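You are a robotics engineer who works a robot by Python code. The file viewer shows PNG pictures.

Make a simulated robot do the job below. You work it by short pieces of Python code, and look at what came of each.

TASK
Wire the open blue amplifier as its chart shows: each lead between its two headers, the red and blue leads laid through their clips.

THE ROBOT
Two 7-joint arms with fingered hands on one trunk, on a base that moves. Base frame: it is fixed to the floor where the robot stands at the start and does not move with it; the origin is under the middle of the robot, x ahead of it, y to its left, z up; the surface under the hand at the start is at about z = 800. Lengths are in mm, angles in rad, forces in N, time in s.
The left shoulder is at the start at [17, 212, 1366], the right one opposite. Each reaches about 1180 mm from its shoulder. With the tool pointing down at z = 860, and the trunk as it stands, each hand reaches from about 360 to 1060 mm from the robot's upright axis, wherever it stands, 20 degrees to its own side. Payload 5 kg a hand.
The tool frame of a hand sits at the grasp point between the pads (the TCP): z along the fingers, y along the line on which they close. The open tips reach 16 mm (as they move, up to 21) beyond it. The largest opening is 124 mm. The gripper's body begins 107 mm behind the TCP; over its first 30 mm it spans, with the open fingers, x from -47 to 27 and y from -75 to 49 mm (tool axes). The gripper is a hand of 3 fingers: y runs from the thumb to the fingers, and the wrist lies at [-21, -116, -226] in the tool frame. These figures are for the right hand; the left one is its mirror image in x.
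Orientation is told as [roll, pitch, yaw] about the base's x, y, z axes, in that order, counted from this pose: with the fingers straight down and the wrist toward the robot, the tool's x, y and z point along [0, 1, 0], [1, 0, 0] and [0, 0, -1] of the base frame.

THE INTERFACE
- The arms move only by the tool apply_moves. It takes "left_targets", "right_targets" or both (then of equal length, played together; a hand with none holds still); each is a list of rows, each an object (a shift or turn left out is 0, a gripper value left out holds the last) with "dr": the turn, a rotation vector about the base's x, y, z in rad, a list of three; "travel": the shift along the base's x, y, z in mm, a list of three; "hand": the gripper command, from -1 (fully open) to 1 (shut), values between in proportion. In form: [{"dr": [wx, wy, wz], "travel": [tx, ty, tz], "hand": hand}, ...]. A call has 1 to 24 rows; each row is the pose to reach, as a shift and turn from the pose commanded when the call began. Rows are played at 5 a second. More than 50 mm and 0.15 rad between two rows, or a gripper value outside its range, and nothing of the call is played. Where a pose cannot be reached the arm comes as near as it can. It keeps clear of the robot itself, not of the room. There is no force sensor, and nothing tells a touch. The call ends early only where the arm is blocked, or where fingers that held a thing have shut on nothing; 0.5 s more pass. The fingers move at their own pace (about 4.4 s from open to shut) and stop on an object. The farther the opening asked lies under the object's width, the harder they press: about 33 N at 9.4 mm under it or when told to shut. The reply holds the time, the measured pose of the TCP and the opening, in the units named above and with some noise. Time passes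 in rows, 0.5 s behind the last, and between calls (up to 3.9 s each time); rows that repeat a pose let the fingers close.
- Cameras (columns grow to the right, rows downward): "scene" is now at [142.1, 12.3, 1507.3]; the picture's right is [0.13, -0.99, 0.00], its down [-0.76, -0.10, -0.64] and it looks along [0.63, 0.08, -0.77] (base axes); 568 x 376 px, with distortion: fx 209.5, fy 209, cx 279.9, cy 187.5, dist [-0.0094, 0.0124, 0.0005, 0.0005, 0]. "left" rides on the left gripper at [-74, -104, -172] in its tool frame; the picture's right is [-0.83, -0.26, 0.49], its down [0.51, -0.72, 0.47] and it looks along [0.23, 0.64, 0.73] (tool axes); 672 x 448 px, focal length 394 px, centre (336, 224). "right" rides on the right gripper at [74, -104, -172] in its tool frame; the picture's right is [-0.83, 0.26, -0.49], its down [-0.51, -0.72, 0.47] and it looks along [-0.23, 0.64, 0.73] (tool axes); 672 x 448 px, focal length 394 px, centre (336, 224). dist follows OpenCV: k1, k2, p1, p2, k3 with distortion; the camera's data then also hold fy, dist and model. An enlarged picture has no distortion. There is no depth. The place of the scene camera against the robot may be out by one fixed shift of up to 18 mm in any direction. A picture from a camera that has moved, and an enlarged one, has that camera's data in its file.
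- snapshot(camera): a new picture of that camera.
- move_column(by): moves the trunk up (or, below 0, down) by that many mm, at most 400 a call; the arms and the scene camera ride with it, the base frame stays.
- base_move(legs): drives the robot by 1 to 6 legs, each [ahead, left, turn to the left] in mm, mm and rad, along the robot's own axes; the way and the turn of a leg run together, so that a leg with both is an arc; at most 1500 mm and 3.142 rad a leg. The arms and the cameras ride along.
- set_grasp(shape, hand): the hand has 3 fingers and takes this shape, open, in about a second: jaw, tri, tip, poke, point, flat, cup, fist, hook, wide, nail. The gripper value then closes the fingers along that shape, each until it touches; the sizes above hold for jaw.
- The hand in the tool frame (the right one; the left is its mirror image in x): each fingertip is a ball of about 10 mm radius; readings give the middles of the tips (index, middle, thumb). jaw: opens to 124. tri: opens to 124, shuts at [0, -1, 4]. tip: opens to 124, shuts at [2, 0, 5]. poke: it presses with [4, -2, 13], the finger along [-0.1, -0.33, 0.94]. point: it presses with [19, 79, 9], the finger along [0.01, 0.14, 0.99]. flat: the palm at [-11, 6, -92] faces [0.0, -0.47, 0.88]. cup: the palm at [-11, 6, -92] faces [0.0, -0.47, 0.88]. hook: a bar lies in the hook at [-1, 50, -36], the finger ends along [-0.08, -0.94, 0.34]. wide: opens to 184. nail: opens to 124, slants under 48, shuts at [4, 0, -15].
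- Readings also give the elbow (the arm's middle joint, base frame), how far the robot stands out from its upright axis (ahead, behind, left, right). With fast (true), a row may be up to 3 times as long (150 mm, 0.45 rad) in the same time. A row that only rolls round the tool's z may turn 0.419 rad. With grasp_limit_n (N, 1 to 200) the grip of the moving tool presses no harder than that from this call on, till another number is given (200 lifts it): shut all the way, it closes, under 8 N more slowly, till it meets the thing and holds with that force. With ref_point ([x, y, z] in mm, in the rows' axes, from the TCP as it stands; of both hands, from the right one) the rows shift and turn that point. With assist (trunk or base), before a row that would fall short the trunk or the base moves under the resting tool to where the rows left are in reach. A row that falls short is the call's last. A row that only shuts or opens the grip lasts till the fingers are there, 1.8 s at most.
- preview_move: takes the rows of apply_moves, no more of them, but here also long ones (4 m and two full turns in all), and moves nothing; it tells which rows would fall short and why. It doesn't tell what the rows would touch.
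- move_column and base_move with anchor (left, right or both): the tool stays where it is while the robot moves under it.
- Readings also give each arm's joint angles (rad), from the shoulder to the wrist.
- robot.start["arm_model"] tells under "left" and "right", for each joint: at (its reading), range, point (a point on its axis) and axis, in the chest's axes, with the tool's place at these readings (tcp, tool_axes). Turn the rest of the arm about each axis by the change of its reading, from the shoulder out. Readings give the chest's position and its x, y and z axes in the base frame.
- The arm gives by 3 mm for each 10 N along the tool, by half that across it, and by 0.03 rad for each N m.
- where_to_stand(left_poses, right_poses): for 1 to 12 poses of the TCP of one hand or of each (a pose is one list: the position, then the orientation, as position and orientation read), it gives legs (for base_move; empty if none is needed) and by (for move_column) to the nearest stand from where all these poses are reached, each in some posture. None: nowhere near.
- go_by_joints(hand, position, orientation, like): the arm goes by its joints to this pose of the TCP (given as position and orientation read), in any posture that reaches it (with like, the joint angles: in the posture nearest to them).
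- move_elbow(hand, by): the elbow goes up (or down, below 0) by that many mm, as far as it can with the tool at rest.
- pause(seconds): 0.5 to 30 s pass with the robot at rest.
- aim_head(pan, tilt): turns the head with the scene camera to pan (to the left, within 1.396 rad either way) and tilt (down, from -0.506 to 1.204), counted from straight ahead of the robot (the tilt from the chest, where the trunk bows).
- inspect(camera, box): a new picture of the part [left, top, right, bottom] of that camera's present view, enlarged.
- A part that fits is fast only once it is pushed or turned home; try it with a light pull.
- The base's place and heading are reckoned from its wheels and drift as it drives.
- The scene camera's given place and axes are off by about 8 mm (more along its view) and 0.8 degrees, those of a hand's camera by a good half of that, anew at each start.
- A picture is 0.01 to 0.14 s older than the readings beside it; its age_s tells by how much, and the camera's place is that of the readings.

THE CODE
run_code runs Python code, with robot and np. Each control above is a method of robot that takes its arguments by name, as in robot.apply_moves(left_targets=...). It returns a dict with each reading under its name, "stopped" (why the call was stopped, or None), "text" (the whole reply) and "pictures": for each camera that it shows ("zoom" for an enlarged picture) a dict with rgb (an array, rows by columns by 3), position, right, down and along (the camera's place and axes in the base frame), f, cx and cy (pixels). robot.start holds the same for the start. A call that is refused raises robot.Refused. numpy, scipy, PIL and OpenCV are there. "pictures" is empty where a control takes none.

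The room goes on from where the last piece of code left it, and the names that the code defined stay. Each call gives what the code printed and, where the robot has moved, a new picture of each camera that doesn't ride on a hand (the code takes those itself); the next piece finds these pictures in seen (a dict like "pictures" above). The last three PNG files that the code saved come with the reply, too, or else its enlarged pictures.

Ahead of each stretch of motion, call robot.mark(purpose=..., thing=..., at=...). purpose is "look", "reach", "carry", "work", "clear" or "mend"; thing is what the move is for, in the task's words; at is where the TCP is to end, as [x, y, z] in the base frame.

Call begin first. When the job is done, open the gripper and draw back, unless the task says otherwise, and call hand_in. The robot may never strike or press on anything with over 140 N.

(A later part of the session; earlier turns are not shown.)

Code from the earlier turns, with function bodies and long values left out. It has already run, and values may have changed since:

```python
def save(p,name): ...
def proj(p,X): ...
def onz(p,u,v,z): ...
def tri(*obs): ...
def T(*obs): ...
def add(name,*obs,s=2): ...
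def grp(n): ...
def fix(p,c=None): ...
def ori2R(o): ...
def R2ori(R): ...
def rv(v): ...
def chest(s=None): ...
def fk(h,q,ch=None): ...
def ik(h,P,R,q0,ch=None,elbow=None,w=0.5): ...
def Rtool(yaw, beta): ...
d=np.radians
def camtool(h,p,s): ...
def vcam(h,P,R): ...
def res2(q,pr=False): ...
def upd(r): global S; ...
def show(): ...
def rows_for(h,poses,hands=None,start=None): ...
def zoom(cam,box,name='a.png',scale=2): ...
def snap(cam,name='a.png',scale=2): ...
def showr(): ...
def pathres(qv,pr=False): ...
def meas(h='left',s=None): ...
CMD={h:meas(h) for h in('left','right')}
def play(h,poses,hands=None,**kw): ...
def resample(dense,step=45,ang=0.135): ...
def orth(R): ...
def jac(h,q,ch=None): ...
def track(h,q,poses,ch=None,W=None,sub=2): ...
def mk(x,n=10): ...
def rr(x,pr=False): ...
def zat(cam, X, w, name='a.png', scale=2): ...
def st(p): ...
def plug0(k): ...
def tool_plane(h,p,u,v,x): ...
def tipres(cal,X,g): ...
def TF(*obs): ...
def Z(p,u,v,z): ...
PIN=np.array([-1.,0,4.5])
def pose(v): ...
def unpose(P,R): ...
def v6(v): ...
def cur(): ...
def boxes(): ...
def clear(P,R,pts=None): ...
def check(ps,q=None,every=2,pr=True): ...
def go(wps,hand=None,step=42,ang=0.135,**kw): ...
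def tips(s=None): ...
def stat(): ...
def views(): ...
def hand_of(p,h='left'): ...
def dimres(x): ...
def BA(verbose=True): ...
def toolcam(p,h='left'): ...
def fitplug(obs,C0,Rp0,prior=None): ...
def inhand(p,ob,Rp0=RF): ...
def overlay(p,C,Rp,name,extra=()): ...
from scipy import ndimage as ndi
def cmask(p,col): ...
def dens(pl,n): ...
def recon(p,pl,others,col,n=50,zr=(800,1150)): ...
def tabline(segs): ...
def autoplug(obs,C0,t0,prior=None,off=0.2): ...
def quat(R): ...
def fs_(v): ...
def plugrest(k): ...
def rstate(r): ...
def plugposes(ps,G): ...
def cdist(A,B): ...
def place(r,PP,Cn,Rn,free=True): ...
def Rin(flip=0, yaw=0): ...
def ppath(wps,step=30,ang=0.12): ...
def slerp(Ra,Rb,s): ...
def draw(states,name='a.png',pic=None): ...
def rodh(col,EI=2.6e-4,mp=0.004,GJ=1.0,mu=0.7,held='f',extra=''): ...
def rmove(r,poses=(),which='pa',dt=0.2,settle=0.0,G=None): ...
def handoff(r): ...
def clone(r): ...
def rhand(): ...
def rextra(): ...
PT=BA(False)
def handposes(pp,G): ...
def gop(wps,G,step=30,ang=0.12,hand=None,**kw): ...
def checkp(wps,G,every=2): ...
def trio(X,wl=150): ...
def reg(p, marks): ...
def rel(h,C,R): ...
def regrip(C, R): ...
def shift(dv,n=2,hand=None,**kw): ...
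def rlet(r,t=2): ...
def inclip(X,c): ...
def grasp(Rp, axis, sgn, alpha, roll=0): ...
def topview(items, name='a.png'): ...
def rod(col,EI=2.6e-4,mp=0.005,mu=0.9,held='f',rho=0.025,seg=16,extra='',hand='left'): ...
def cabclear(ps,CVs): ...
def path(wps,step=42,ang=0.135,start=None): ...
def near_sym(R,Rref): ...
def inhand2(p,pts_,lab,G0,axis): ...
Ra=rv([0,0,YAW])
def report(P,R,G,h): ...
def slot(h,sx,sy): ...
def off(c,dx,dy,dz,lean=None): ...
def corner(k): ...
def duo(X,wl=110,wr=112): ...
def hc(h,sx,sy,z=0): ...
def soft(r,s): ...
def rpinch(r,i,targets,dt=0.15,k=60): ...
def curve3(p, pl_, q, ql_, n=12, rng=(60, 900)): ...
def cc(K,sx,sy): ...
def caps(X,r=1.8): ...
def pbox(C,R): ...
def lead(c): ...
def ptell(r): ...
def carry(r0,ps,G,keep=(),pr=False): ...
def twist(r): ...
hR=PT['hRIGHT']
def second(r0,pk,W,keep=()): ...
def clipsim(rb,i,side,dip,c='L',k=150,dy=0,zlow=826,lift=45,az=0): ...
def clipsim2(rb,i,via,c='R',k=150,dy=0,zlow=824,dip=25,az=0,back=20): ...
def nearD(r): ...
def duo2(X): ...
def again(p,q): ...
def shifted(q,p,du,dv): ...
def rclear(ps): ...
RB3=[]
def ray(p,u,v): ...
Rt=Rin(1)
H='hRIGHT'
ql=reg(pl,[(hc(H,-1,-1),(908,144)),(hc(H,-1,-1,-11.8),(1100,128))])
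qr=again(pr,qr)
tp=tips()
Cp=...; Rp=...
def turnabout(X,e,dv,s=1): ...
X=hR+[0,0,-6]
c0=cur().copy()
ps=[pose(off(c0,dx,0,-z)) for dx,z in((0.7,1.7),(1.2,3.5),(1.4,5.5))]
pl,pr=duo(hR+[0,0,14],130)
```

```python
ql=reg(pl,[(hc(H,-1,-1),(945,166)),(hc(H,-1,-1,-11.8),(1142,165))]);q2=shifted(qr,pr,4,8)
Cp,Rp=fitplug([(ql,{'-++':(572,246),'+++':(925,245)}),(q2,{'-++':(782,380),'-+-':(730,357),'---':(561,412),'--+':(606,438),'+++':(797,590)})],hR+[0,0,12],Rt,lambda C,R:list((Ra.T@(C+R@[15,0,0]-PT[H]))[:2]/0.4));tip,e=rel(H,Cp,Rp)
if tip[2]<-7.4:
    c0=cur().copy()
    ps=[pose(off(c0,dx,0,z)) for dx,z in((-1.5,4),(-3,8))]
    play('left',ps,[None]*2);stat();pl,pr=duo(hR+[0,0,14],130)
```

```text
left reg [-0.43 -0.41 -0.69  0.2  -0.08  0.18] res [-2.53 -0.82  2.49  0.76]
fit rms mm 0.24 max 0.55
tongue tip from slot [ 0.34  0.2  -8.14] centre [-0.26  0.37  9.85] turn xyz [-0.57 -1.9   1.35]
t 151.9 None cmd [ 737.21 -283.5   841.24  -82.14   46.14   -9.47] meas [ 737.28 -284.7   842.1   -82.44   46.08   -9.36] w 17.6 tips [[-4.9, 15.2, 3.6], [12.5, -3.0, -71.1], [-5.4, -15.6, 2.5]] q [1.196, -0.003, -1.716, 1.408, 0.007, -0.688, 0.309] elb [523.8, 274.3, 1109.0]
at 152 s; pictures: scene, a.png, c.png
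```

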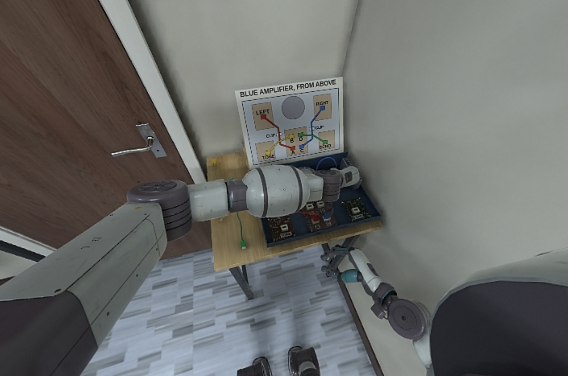

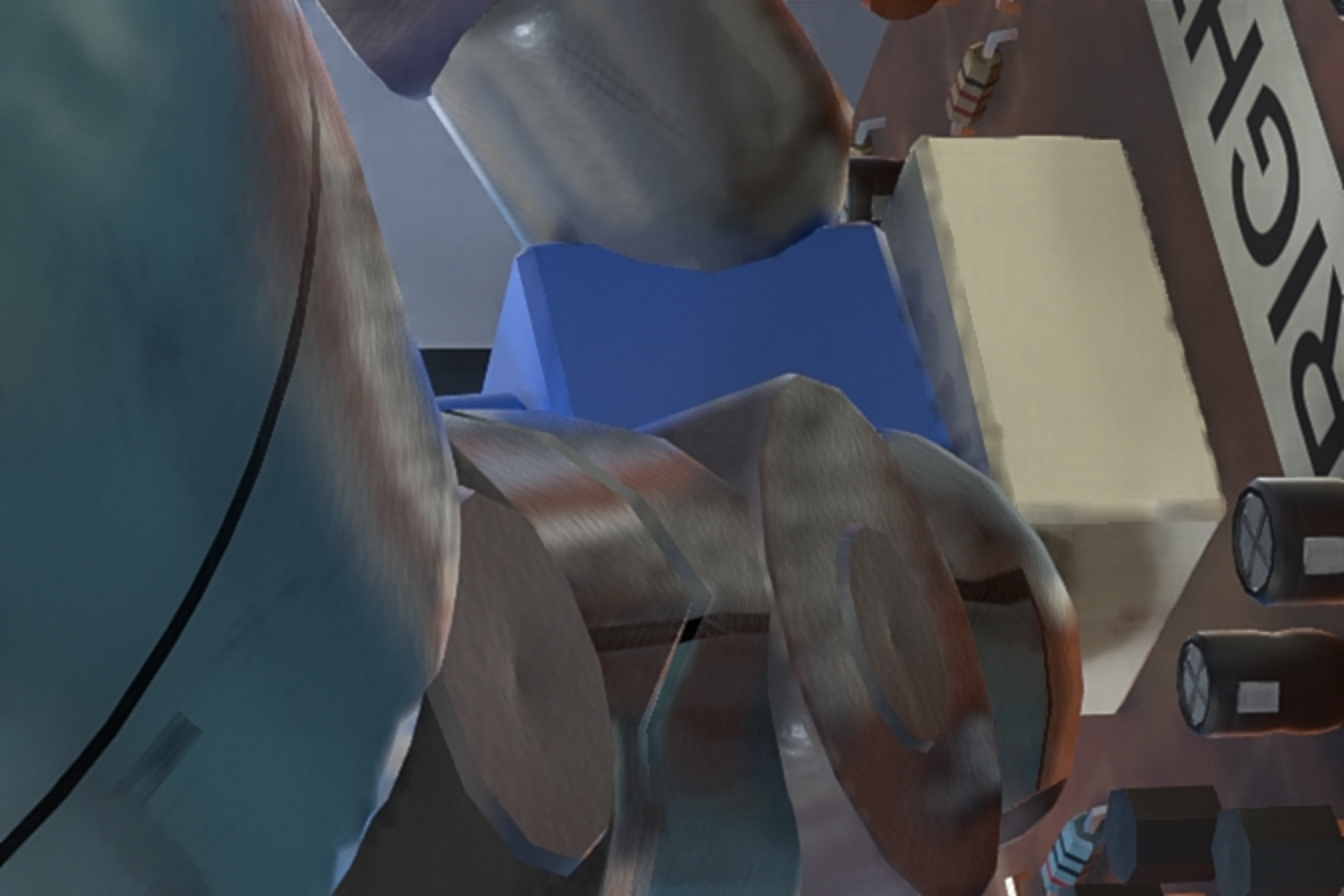

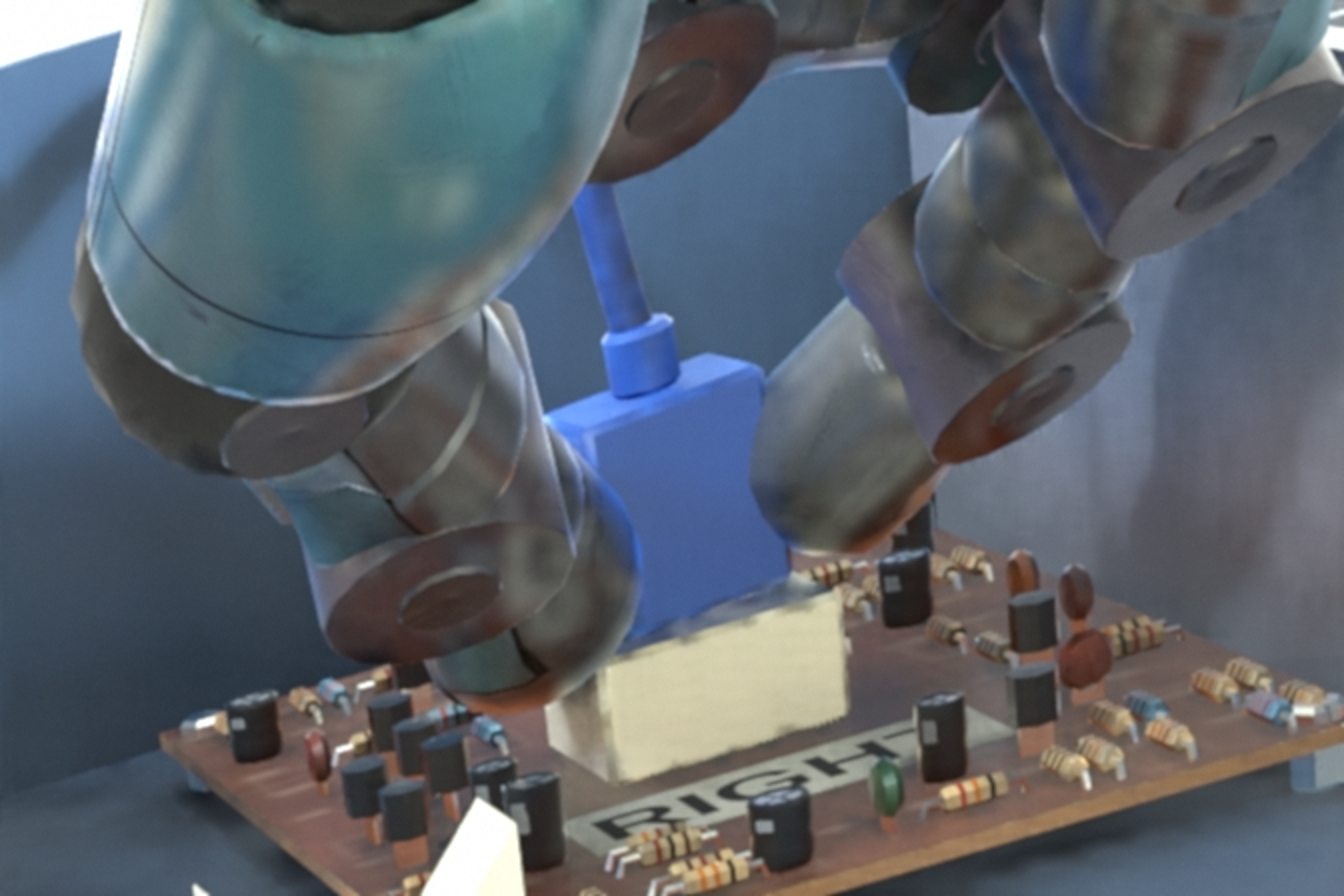

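```python
c1=off(cur(),0.3,0,-4)
robot.mark(purpose='clear',thing='blue lead plug',at=list(pose(off(c1,-25,0,30))[0]))
play('left',[pose(c1)]*2,[None,0.62]);stat()
views()
pl=snap('left','a.png');ps_=zoom('scene',[285,145,375,230],'b.png');pr=zoom('right',[290,0,530,160],'c.png')
```

```text
t 153.1 None cmd [ 737.51 -283.49  837.24  -82.14   46.14   -9.47] meas [ 737.98 -284.01  839.4   -82.22   46.     -9.67] w 23.8 tips [[-3.3, 18.2, 4.1], [12.5, -3.0, -71.1], [-4.9, -20.1, 2.2]] q [1.189, -0.003, -1.714, 1.403, 0.0, -0.684, 0.311] elb [523.3, 276.6, 1107.2]
at 153 s; pictures: scene, a.png, b.png, c.png
```

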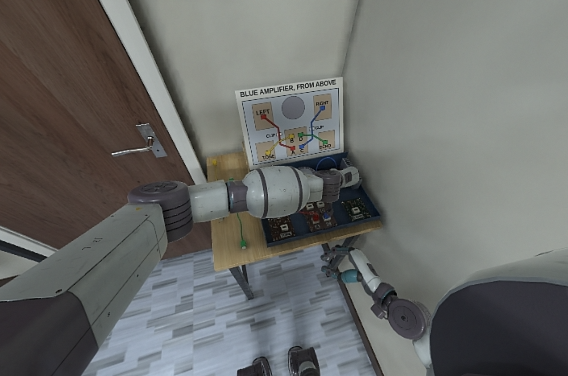

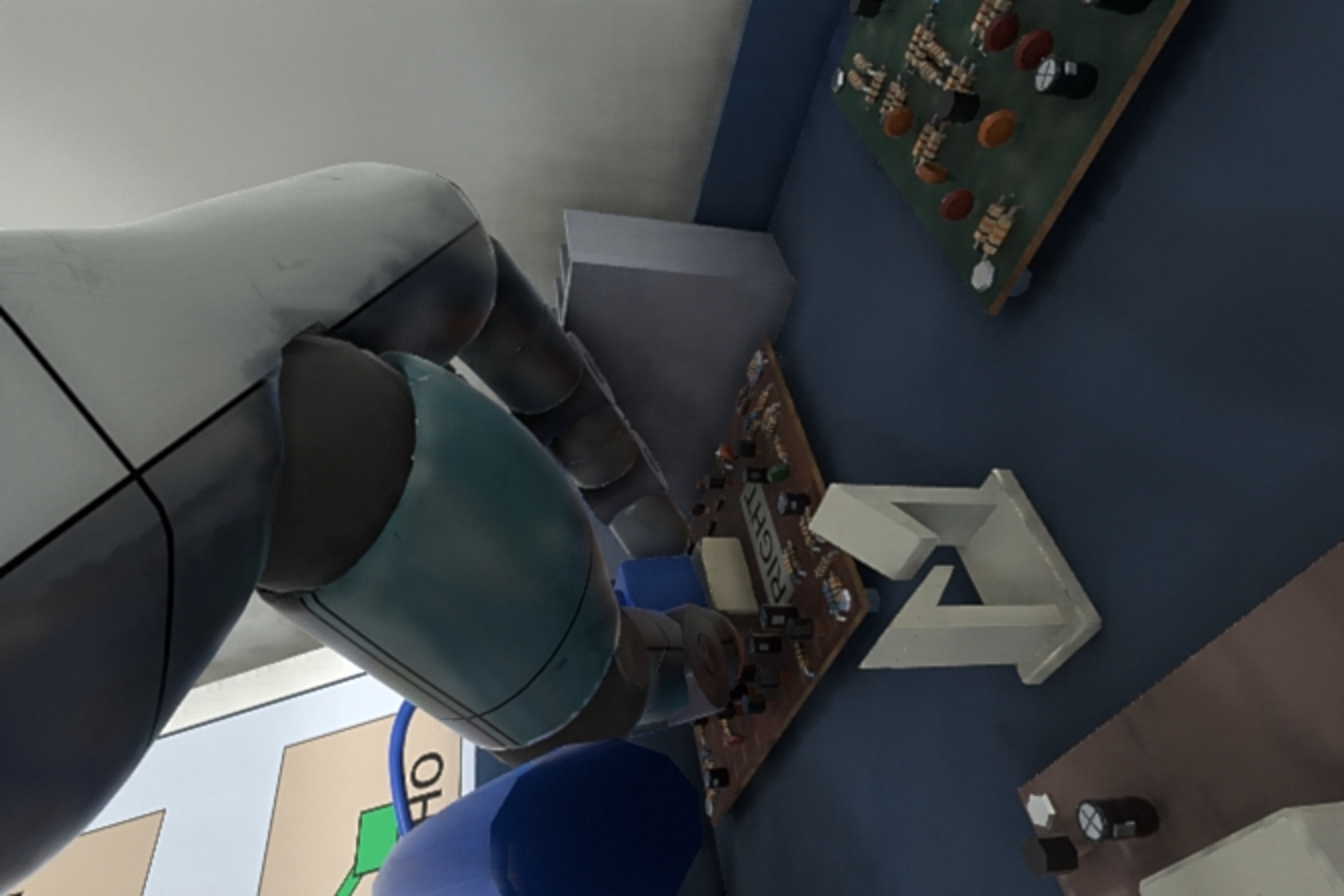

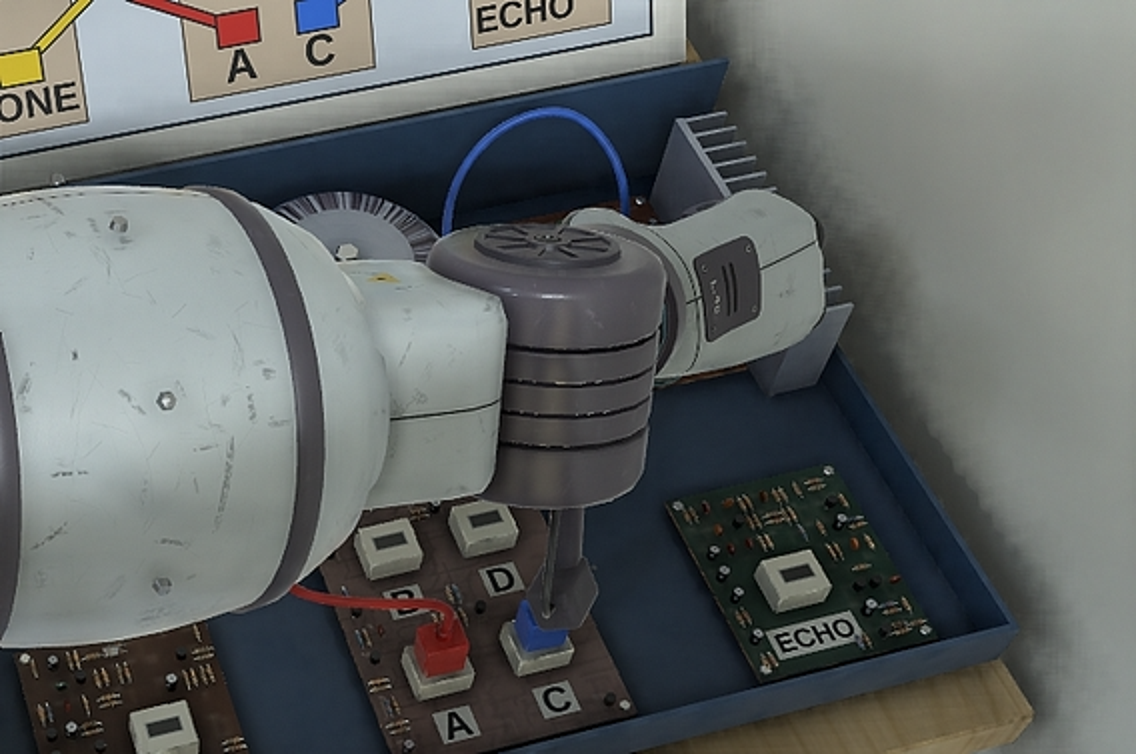

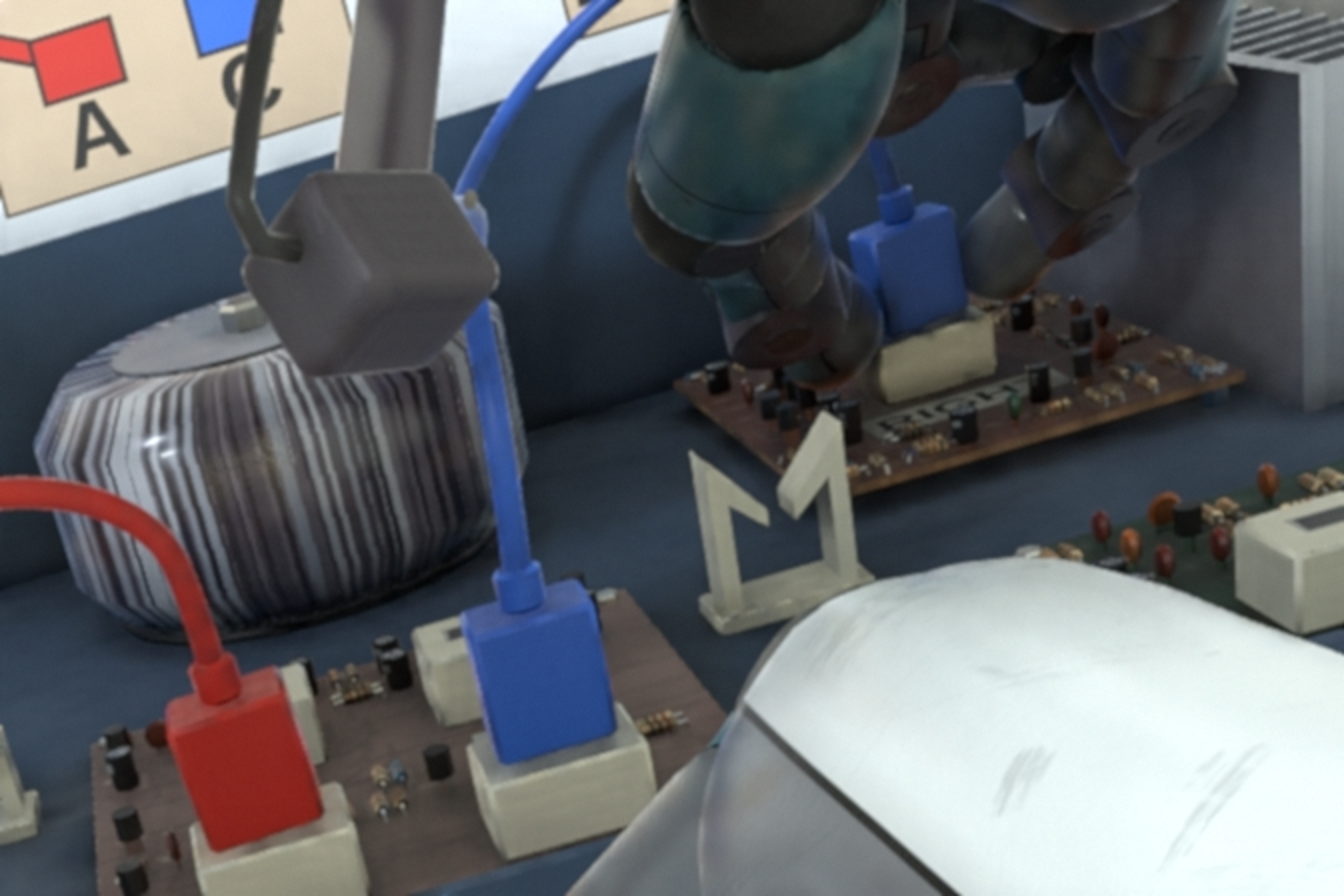

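```python
XB=rstate(RB3[2])[0];draw([rstate(RB3[2])],'a.png',ps_);print(XB[10:17].round())
oo=[]
for j in(0,2):
  for i in(12,13,14):
    for az in(-20,): o=clipsim2(RB3[j],i,[[700,-225,895,-15,10]],az=az,dy=-3,zlow=824,back=21);oo.append(o);print('   ',j,nearD(o))
topview([(rstate(o),None) for o in oo[2:]],'b.png')
c0=cur().copy()
W=[off(c0,-22,1,26),[700,-262,915,-88,25,-5],[715,-205,935,-95,0,0],[728,-183,918,-97,-15,0]]
ps=path(W);check(ps);print(cabclear(ps,[XB]))
```

```text
[[ 699. -168.  885.]
 [ 714. -168.  882.]
 [ 730. -170.  880.]
 [ 745. -173.  883.]
 [ 759. -180.  887.]
 [ 771. -188.  892.]
 [ 780. -200.  897.]]
12 -20 above [([-0.6, 14.1], 16)] down [([-2.3, -21.4], 9)] free [([-4.5, -20.8], 30)]
    0 [-53. -21.  54.]
13 -20 above [([0.1, 11.7], 19)] down [([-2.0, -23.4], 13)] free [([-4.0, -25.2], 33)]
    0 [-59.  -8.  45.]
14 -20 above [([1.7, 10.7], 7)] down [([-0.8, -25.0], 2)] free [([1.7, -25.4], 25)]
    0 [ 26. -52. -13.]
12 -20 above [([-2.7, 16.0], 18)] down [([-4.4, -19.8], 12)] free [([-4.1, -15.7], 33)]
    2 [-53. -22.  56.]
13 -20 above [([-1.5, 13.5], 21)] down [([-3.6, -21.9], 16)] free [([-3.1, -15.5], 36)]
    2 [-59.  -9.  48.]
14 -20 above [([-0.1, 11.8], 11)] down [([-2.8, -24.0], 8)] free [([-2.2, -14.4], 27)]
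    2 [-60.  -2.  24.]
1 [ 705 -277  891  -84   40   -8] [ 1.28  0.03 -1.71  1.56  0.23 -0.77  0.27] [ 548  292 1147] err 0.0 [(33, 'sinkR', 0), (55, 'trafo', 6)]
3 [ 700 -263  914  -88   26   -5] [ 1.43  0.05 -1.73  1.55  0.69 -0.69  0.15] [ 576  302 1210] err 0.0 [(58, 'sinkR', 0), (58, 'trafo', 5)]
5 [ 705 -235  929  -92   13   -2] [ 1.55  0.07 -1.78  1.47  1.28 -0.63 -0.18] [ 591  309 1264] err 0.0 [(55, 'trafo', 5), (88, 'sinkR', 0)]
7 [ 716 -203  935  -95   -1    0] [ 1.52  0.07 -1.69  1.31  1.72 -0.81 -0.56] [ 588  312 1252] err 0.0 [(58, 'trafo', 5), (100, 'wallB', 5)]
9 [ 728 -183  918  -97  -15    0] [ 1.44  0.01 -1.6   1.04  1.96 -1.06 -0.78] [ 579  282 1221] err 0.0 [(41, 'trafo', 5), (80, 'wallB', 5)]
[(20, 0), (32, 0), (40, 0), (45, 0), (49, 0), (53, 5), (47, 5), (43, 5), (36, 5), (26, 5)]
at 153 s; pictures: a.png, b.png
```

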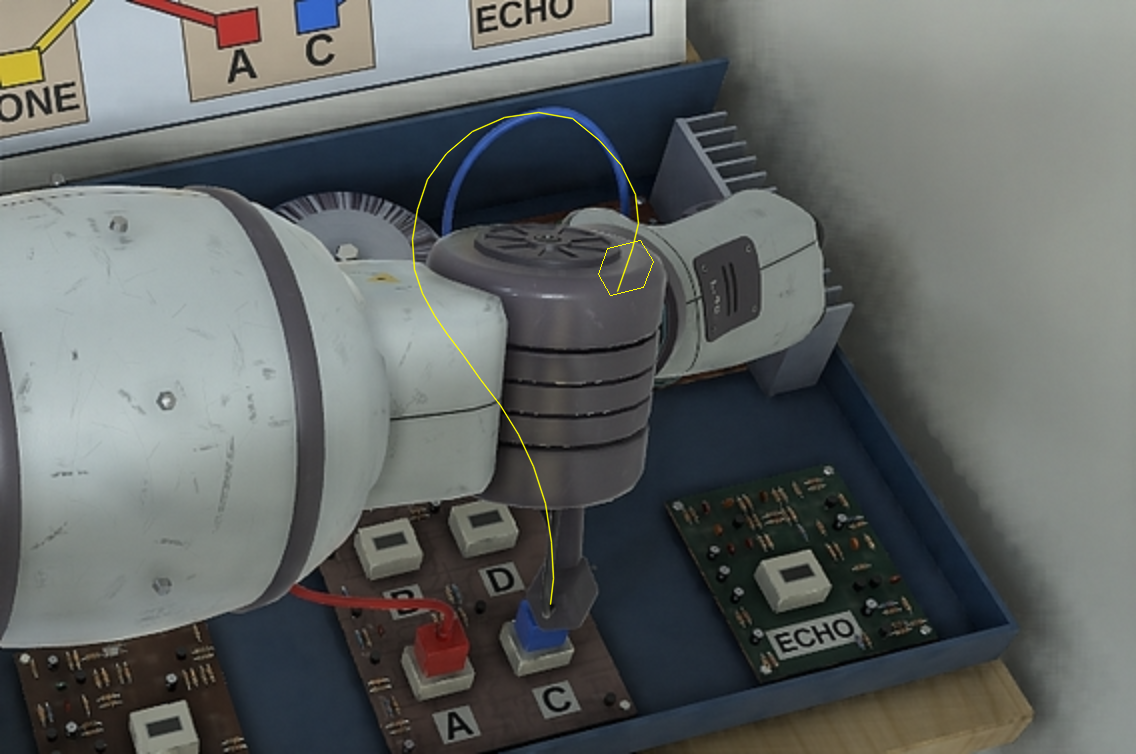

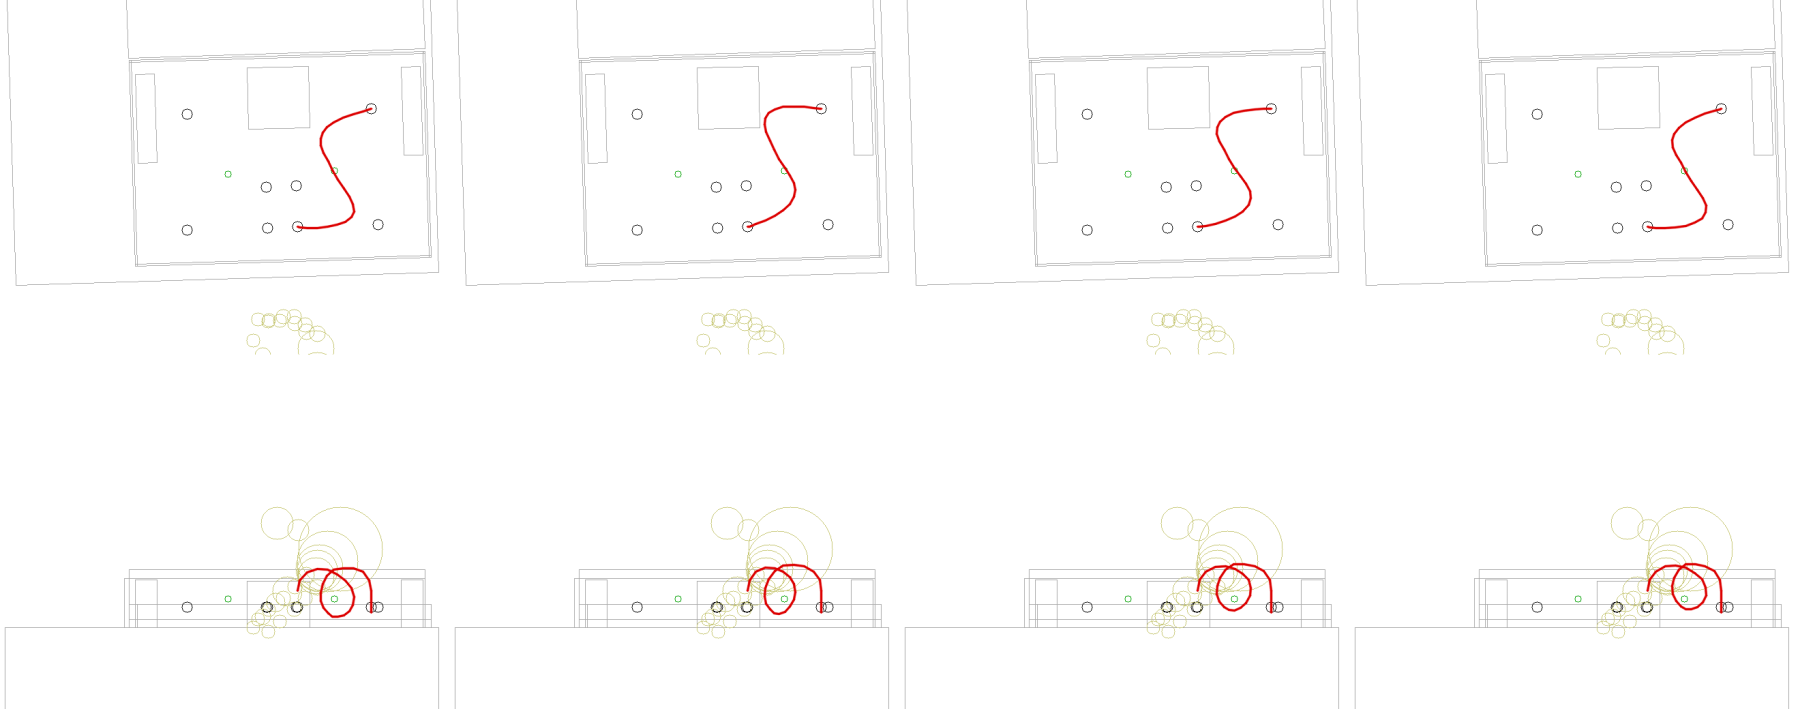

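```python
W=[off(c0,-22,1,26),[702,-262,918,-88,25,-5],[718,-208,942,-92,3,0],[732,-186,928,-95,-10,0]]
ps=path(W)
robot.mark(purpose='reach',thing='blue lead',at=list(pose([733,-186,893,-95,-10,0])[0]))
play('left',ps,[0.55]*len(ps));stat();views()
X=np.array([725,-186,895.])
pl=zat('left',X,260,'a.png');psn=zoom('scene',[285,145,375,230],'b.png');pr=zat('right',X,200,'c.png')
```

```text
t 155.4 None cmd [ 732. -186.  928.  -95.  -10.    0.] meas [ 733.03 -186.87  930.14  -95.17  -10.08   -0.35] w 27.0 tips [[-0.9, 23.1, 5.6], [11.8, -3.4, -57.4], [-0.4, -25.0, 3.6]] q [1.464, 0.051, -1.604, 1.147, 1.88, -0.969, -0.698] elb [580.5, 299.6, 1230.0]
at 155 s; pictures: scene, a.png, b.png, c.png
```

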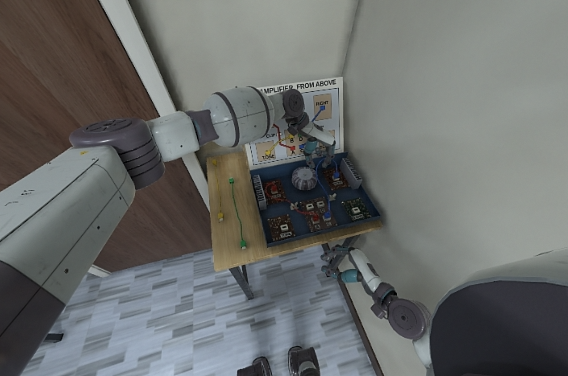

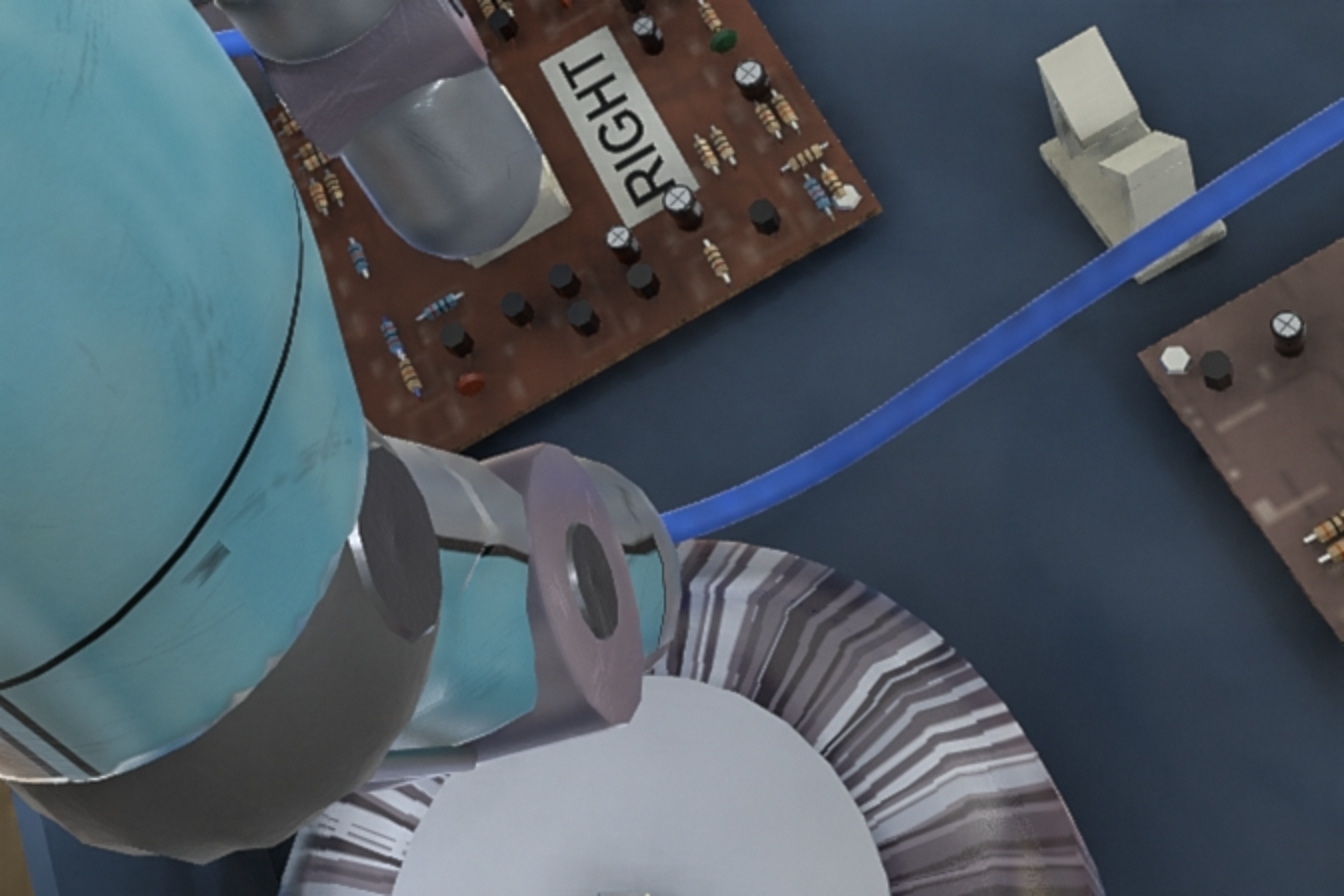

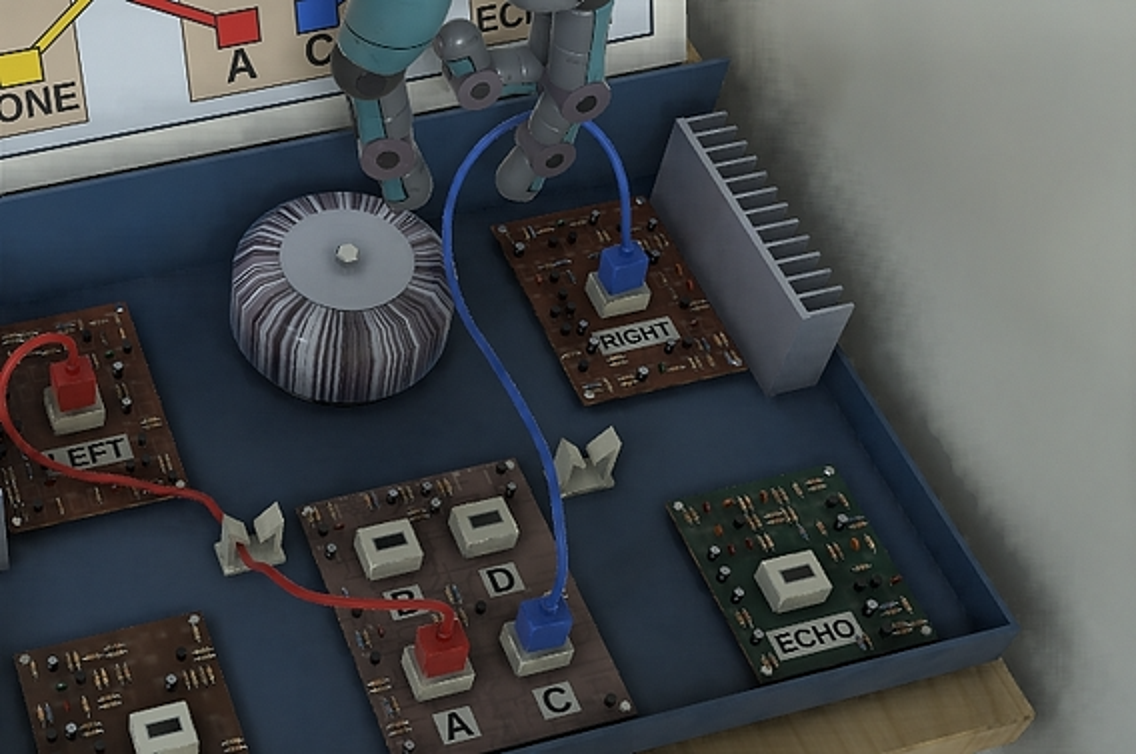

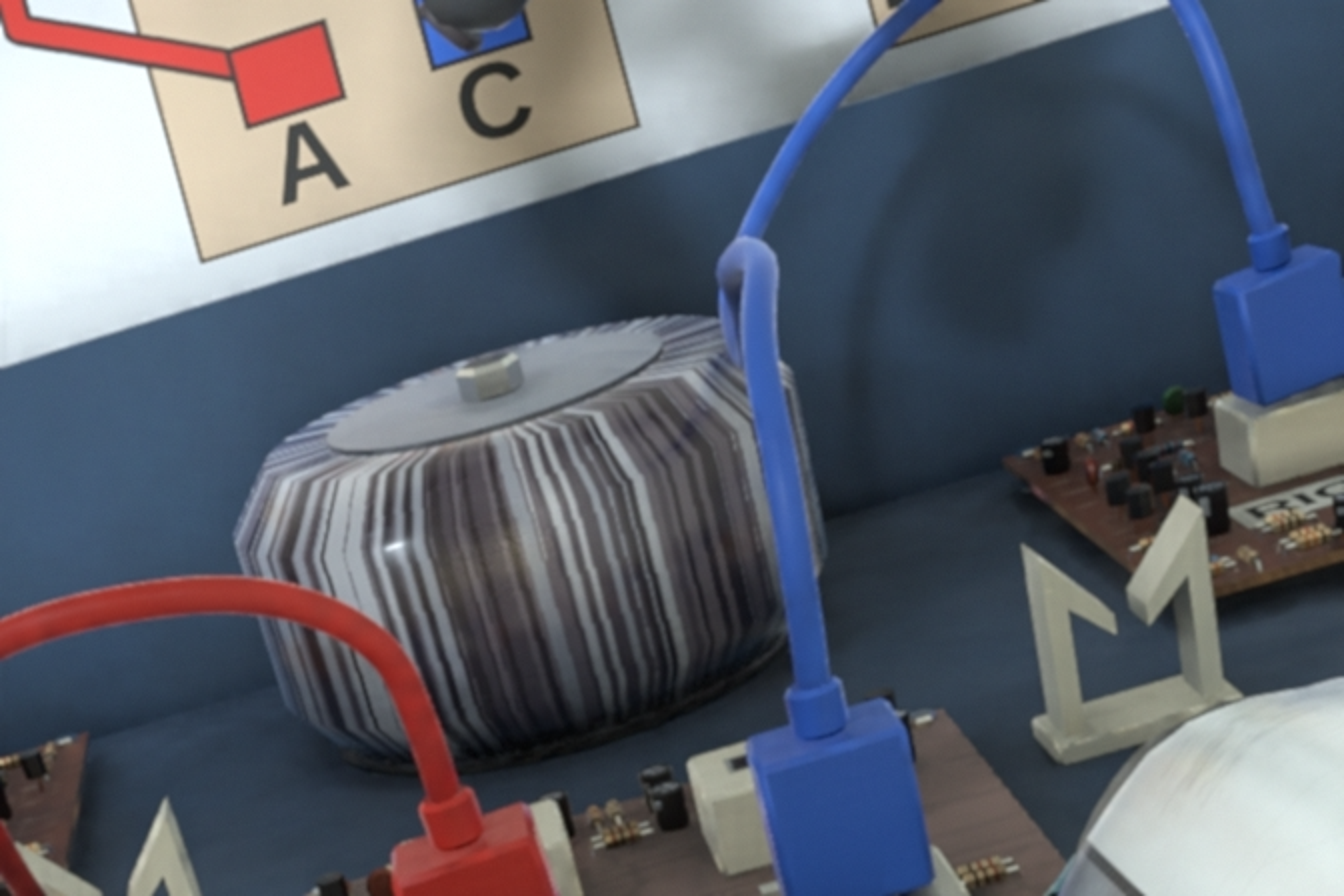

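```python
qs=reg(psn,[('hD',(486,520)),('hB',(391,542))]);qr=fix(pr)
print(curve3(qs,[(447,240),(450,205),(462,170),(485,140),(515,120)],qr,[(730,290),(745,240),(775,180),(820,110),(870,50),(925,0)],6).round(1))
def width(p,u0,u1,n=5):
    im=np.asarray(p['rgb']).astype(float);a=np.array(u0,float)/2;b=np.array(u1,float)/2;t=(b-a)/np.linalg.norm(b-a);nn=np.array([-t[1],t[0]]);s=np.arange(-40,40,.1);out=[]
    for k in np.linspace(0,1,n):
        c=a+(b-a)*k;pr_=np.mean([ndi.map_coordinates(im[:,:,2],[(c+j*t)[1]+s*nn[1]-.5,(c+j*t)[0]+s*nn[0]-.5],order=1) for j in range(-4,5)],0)
        g=ndi.gaussian_filter1d(pr_,5,order=1);i0,i1=g.argmax(),g.argmin();e0,e1=c+s[i0]*nn,c+s[i1]*nn
        ang=np.arccos(ray(p,*e0)[1]@ray(p,*e1)[1]);out.append((ang,ray(p,*((e0+e1)/2))))
    return out
p1=zoom('left',[0,0,672,448],'c.png');u=proj(fix(p1),onz(fix(pl),760/2,492/2,870));p2=zoom('left',[u[0]-56,u[1]-37,u[0]+56,u[1]+38],'a.png')
p3=zat('right',np.array([700,-190,868.]),112,'b.png')
```

```text
scene reg [ 0.04 -0.27  0.01  0.78  0.12 -0.13] res [ 0.22 -0.17 -0.16 -0.2 ]
[[ 751.4 -194.   872.     0.3]
 [ 765.  -199.2  876.     0.3]
 [ 777.2 -206.3  880.8    0.2]
 [ 785.9 -215.1  886.9    0.2]
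 [ 790.8 -225.6  893.6    0.4]
 [ 792.5 -237.5  899.5    0.3]]
at 155 s; pictures: c.png, a.png, b.png
```

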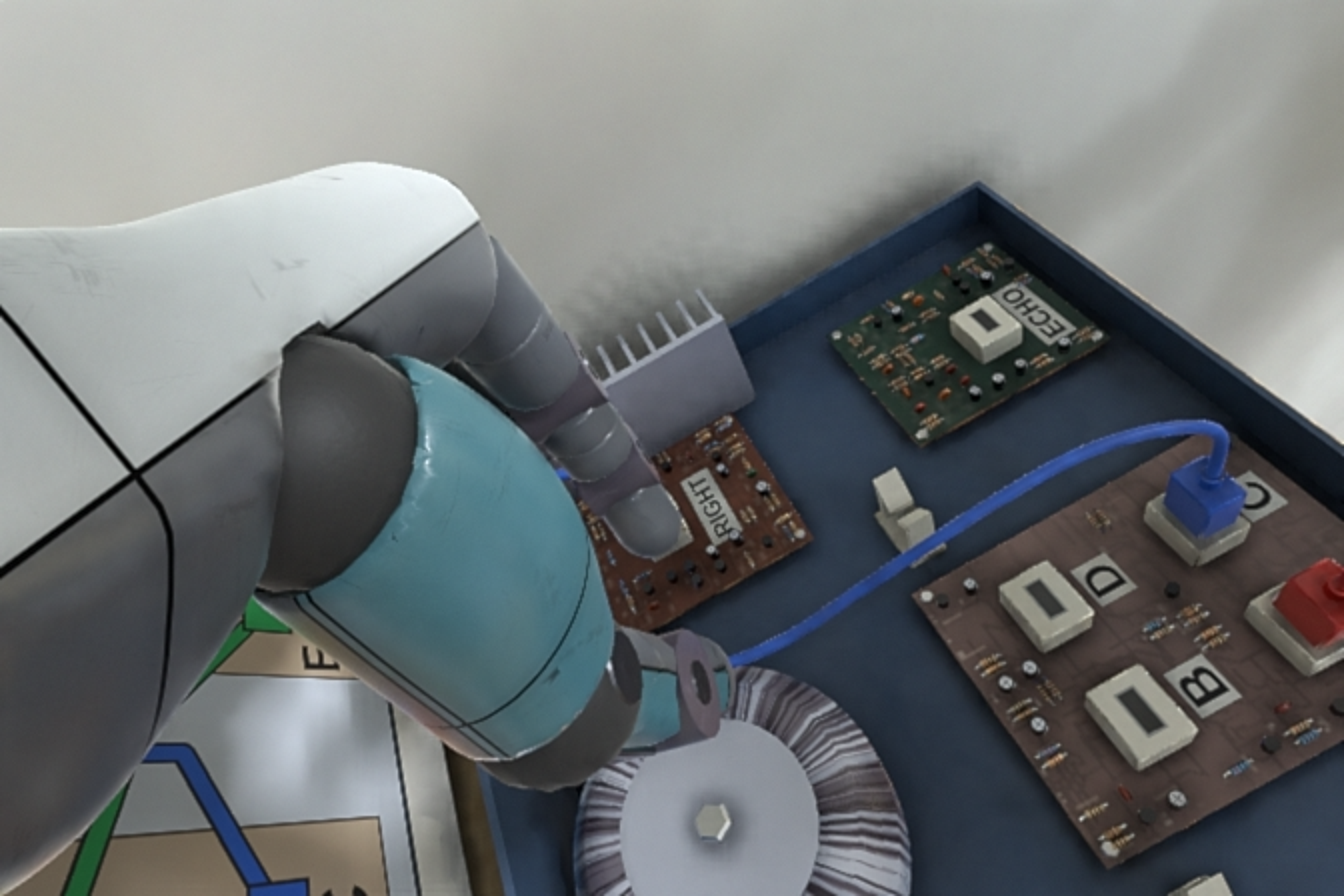

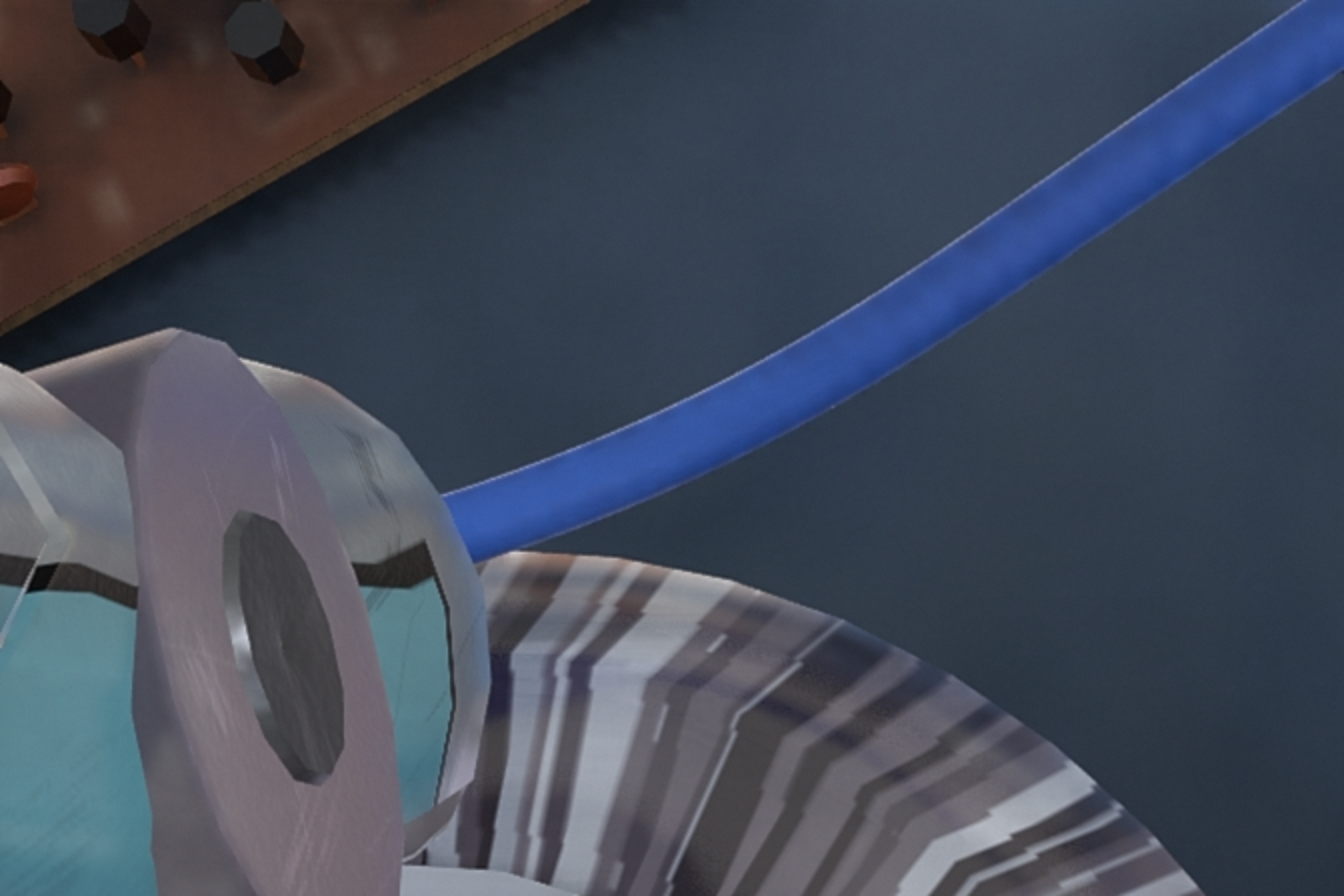

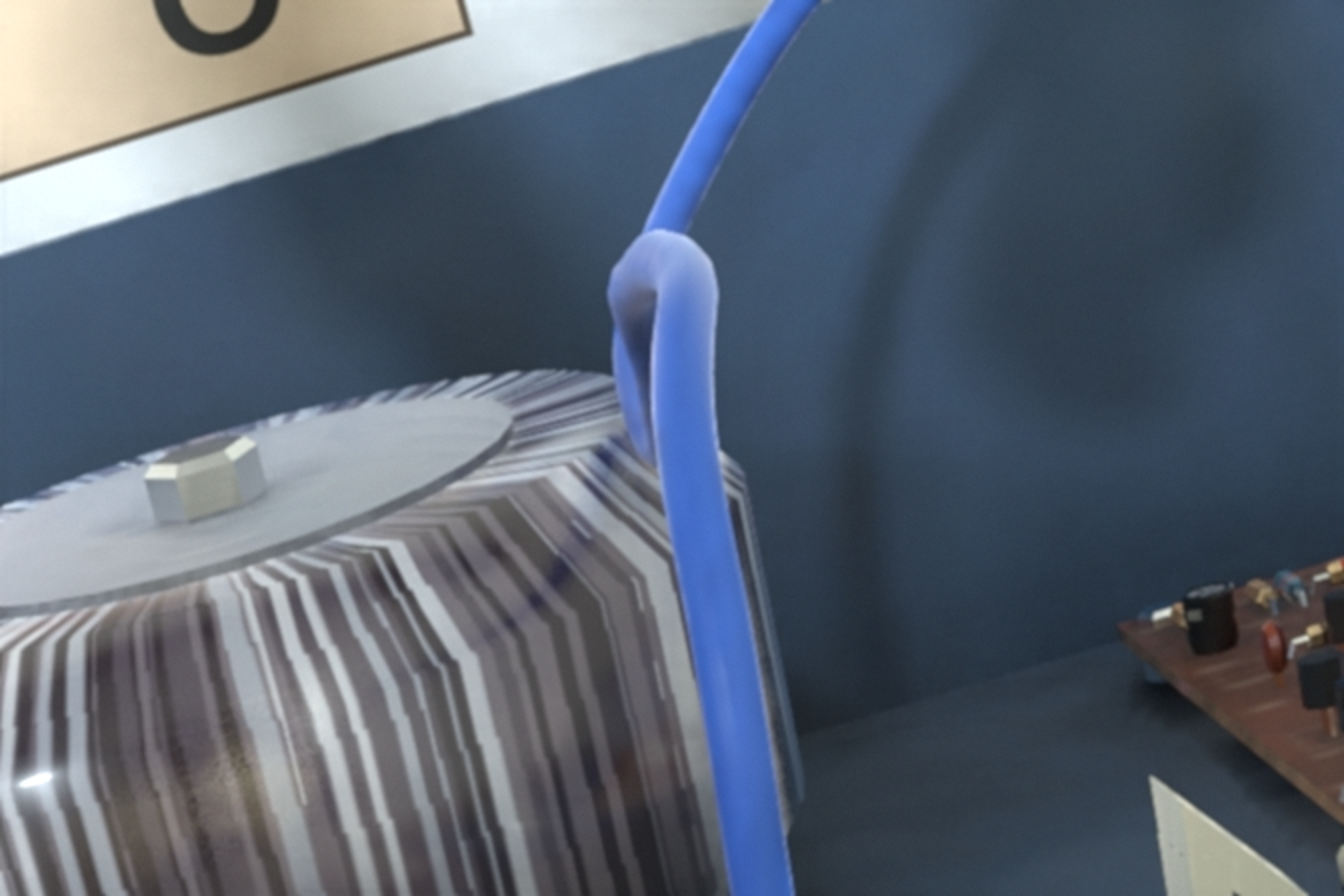

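```python
print(cur())
```

```text
[ 732. -186.  928.  -95.  -10.    0.]
at 155 s; pictures: none, as the robot has not moved
```

```python
views();pl=snap('left','a.png');stat();print(tips().round(1));print(PIN)
```

```text
t 155.4 None cmd [ 732. -186.  928.  -95.  -10.    0.] meas [ 733.03 -186.87  930.14  -95.17  -10.08   -0.35] w 27.0 tips [[-0.9, 23.1, 5.6], [11.8, -3.4, -57.4], [-0.4, -25.0, 3.6]] q [1.464, 0.051, -1.604, 1.147, 1.88, -0.969, -0.698] elb [580.5, 299.6, 1230.0]
[[ 730.9 -209.9  929.2]
 [ 756.7 -185.2  988.8]
 [ 736.  -162.   930.8]]
[-1.   0.   4.5]
at 155 s; pictures: s.png, r.png, a.png
```

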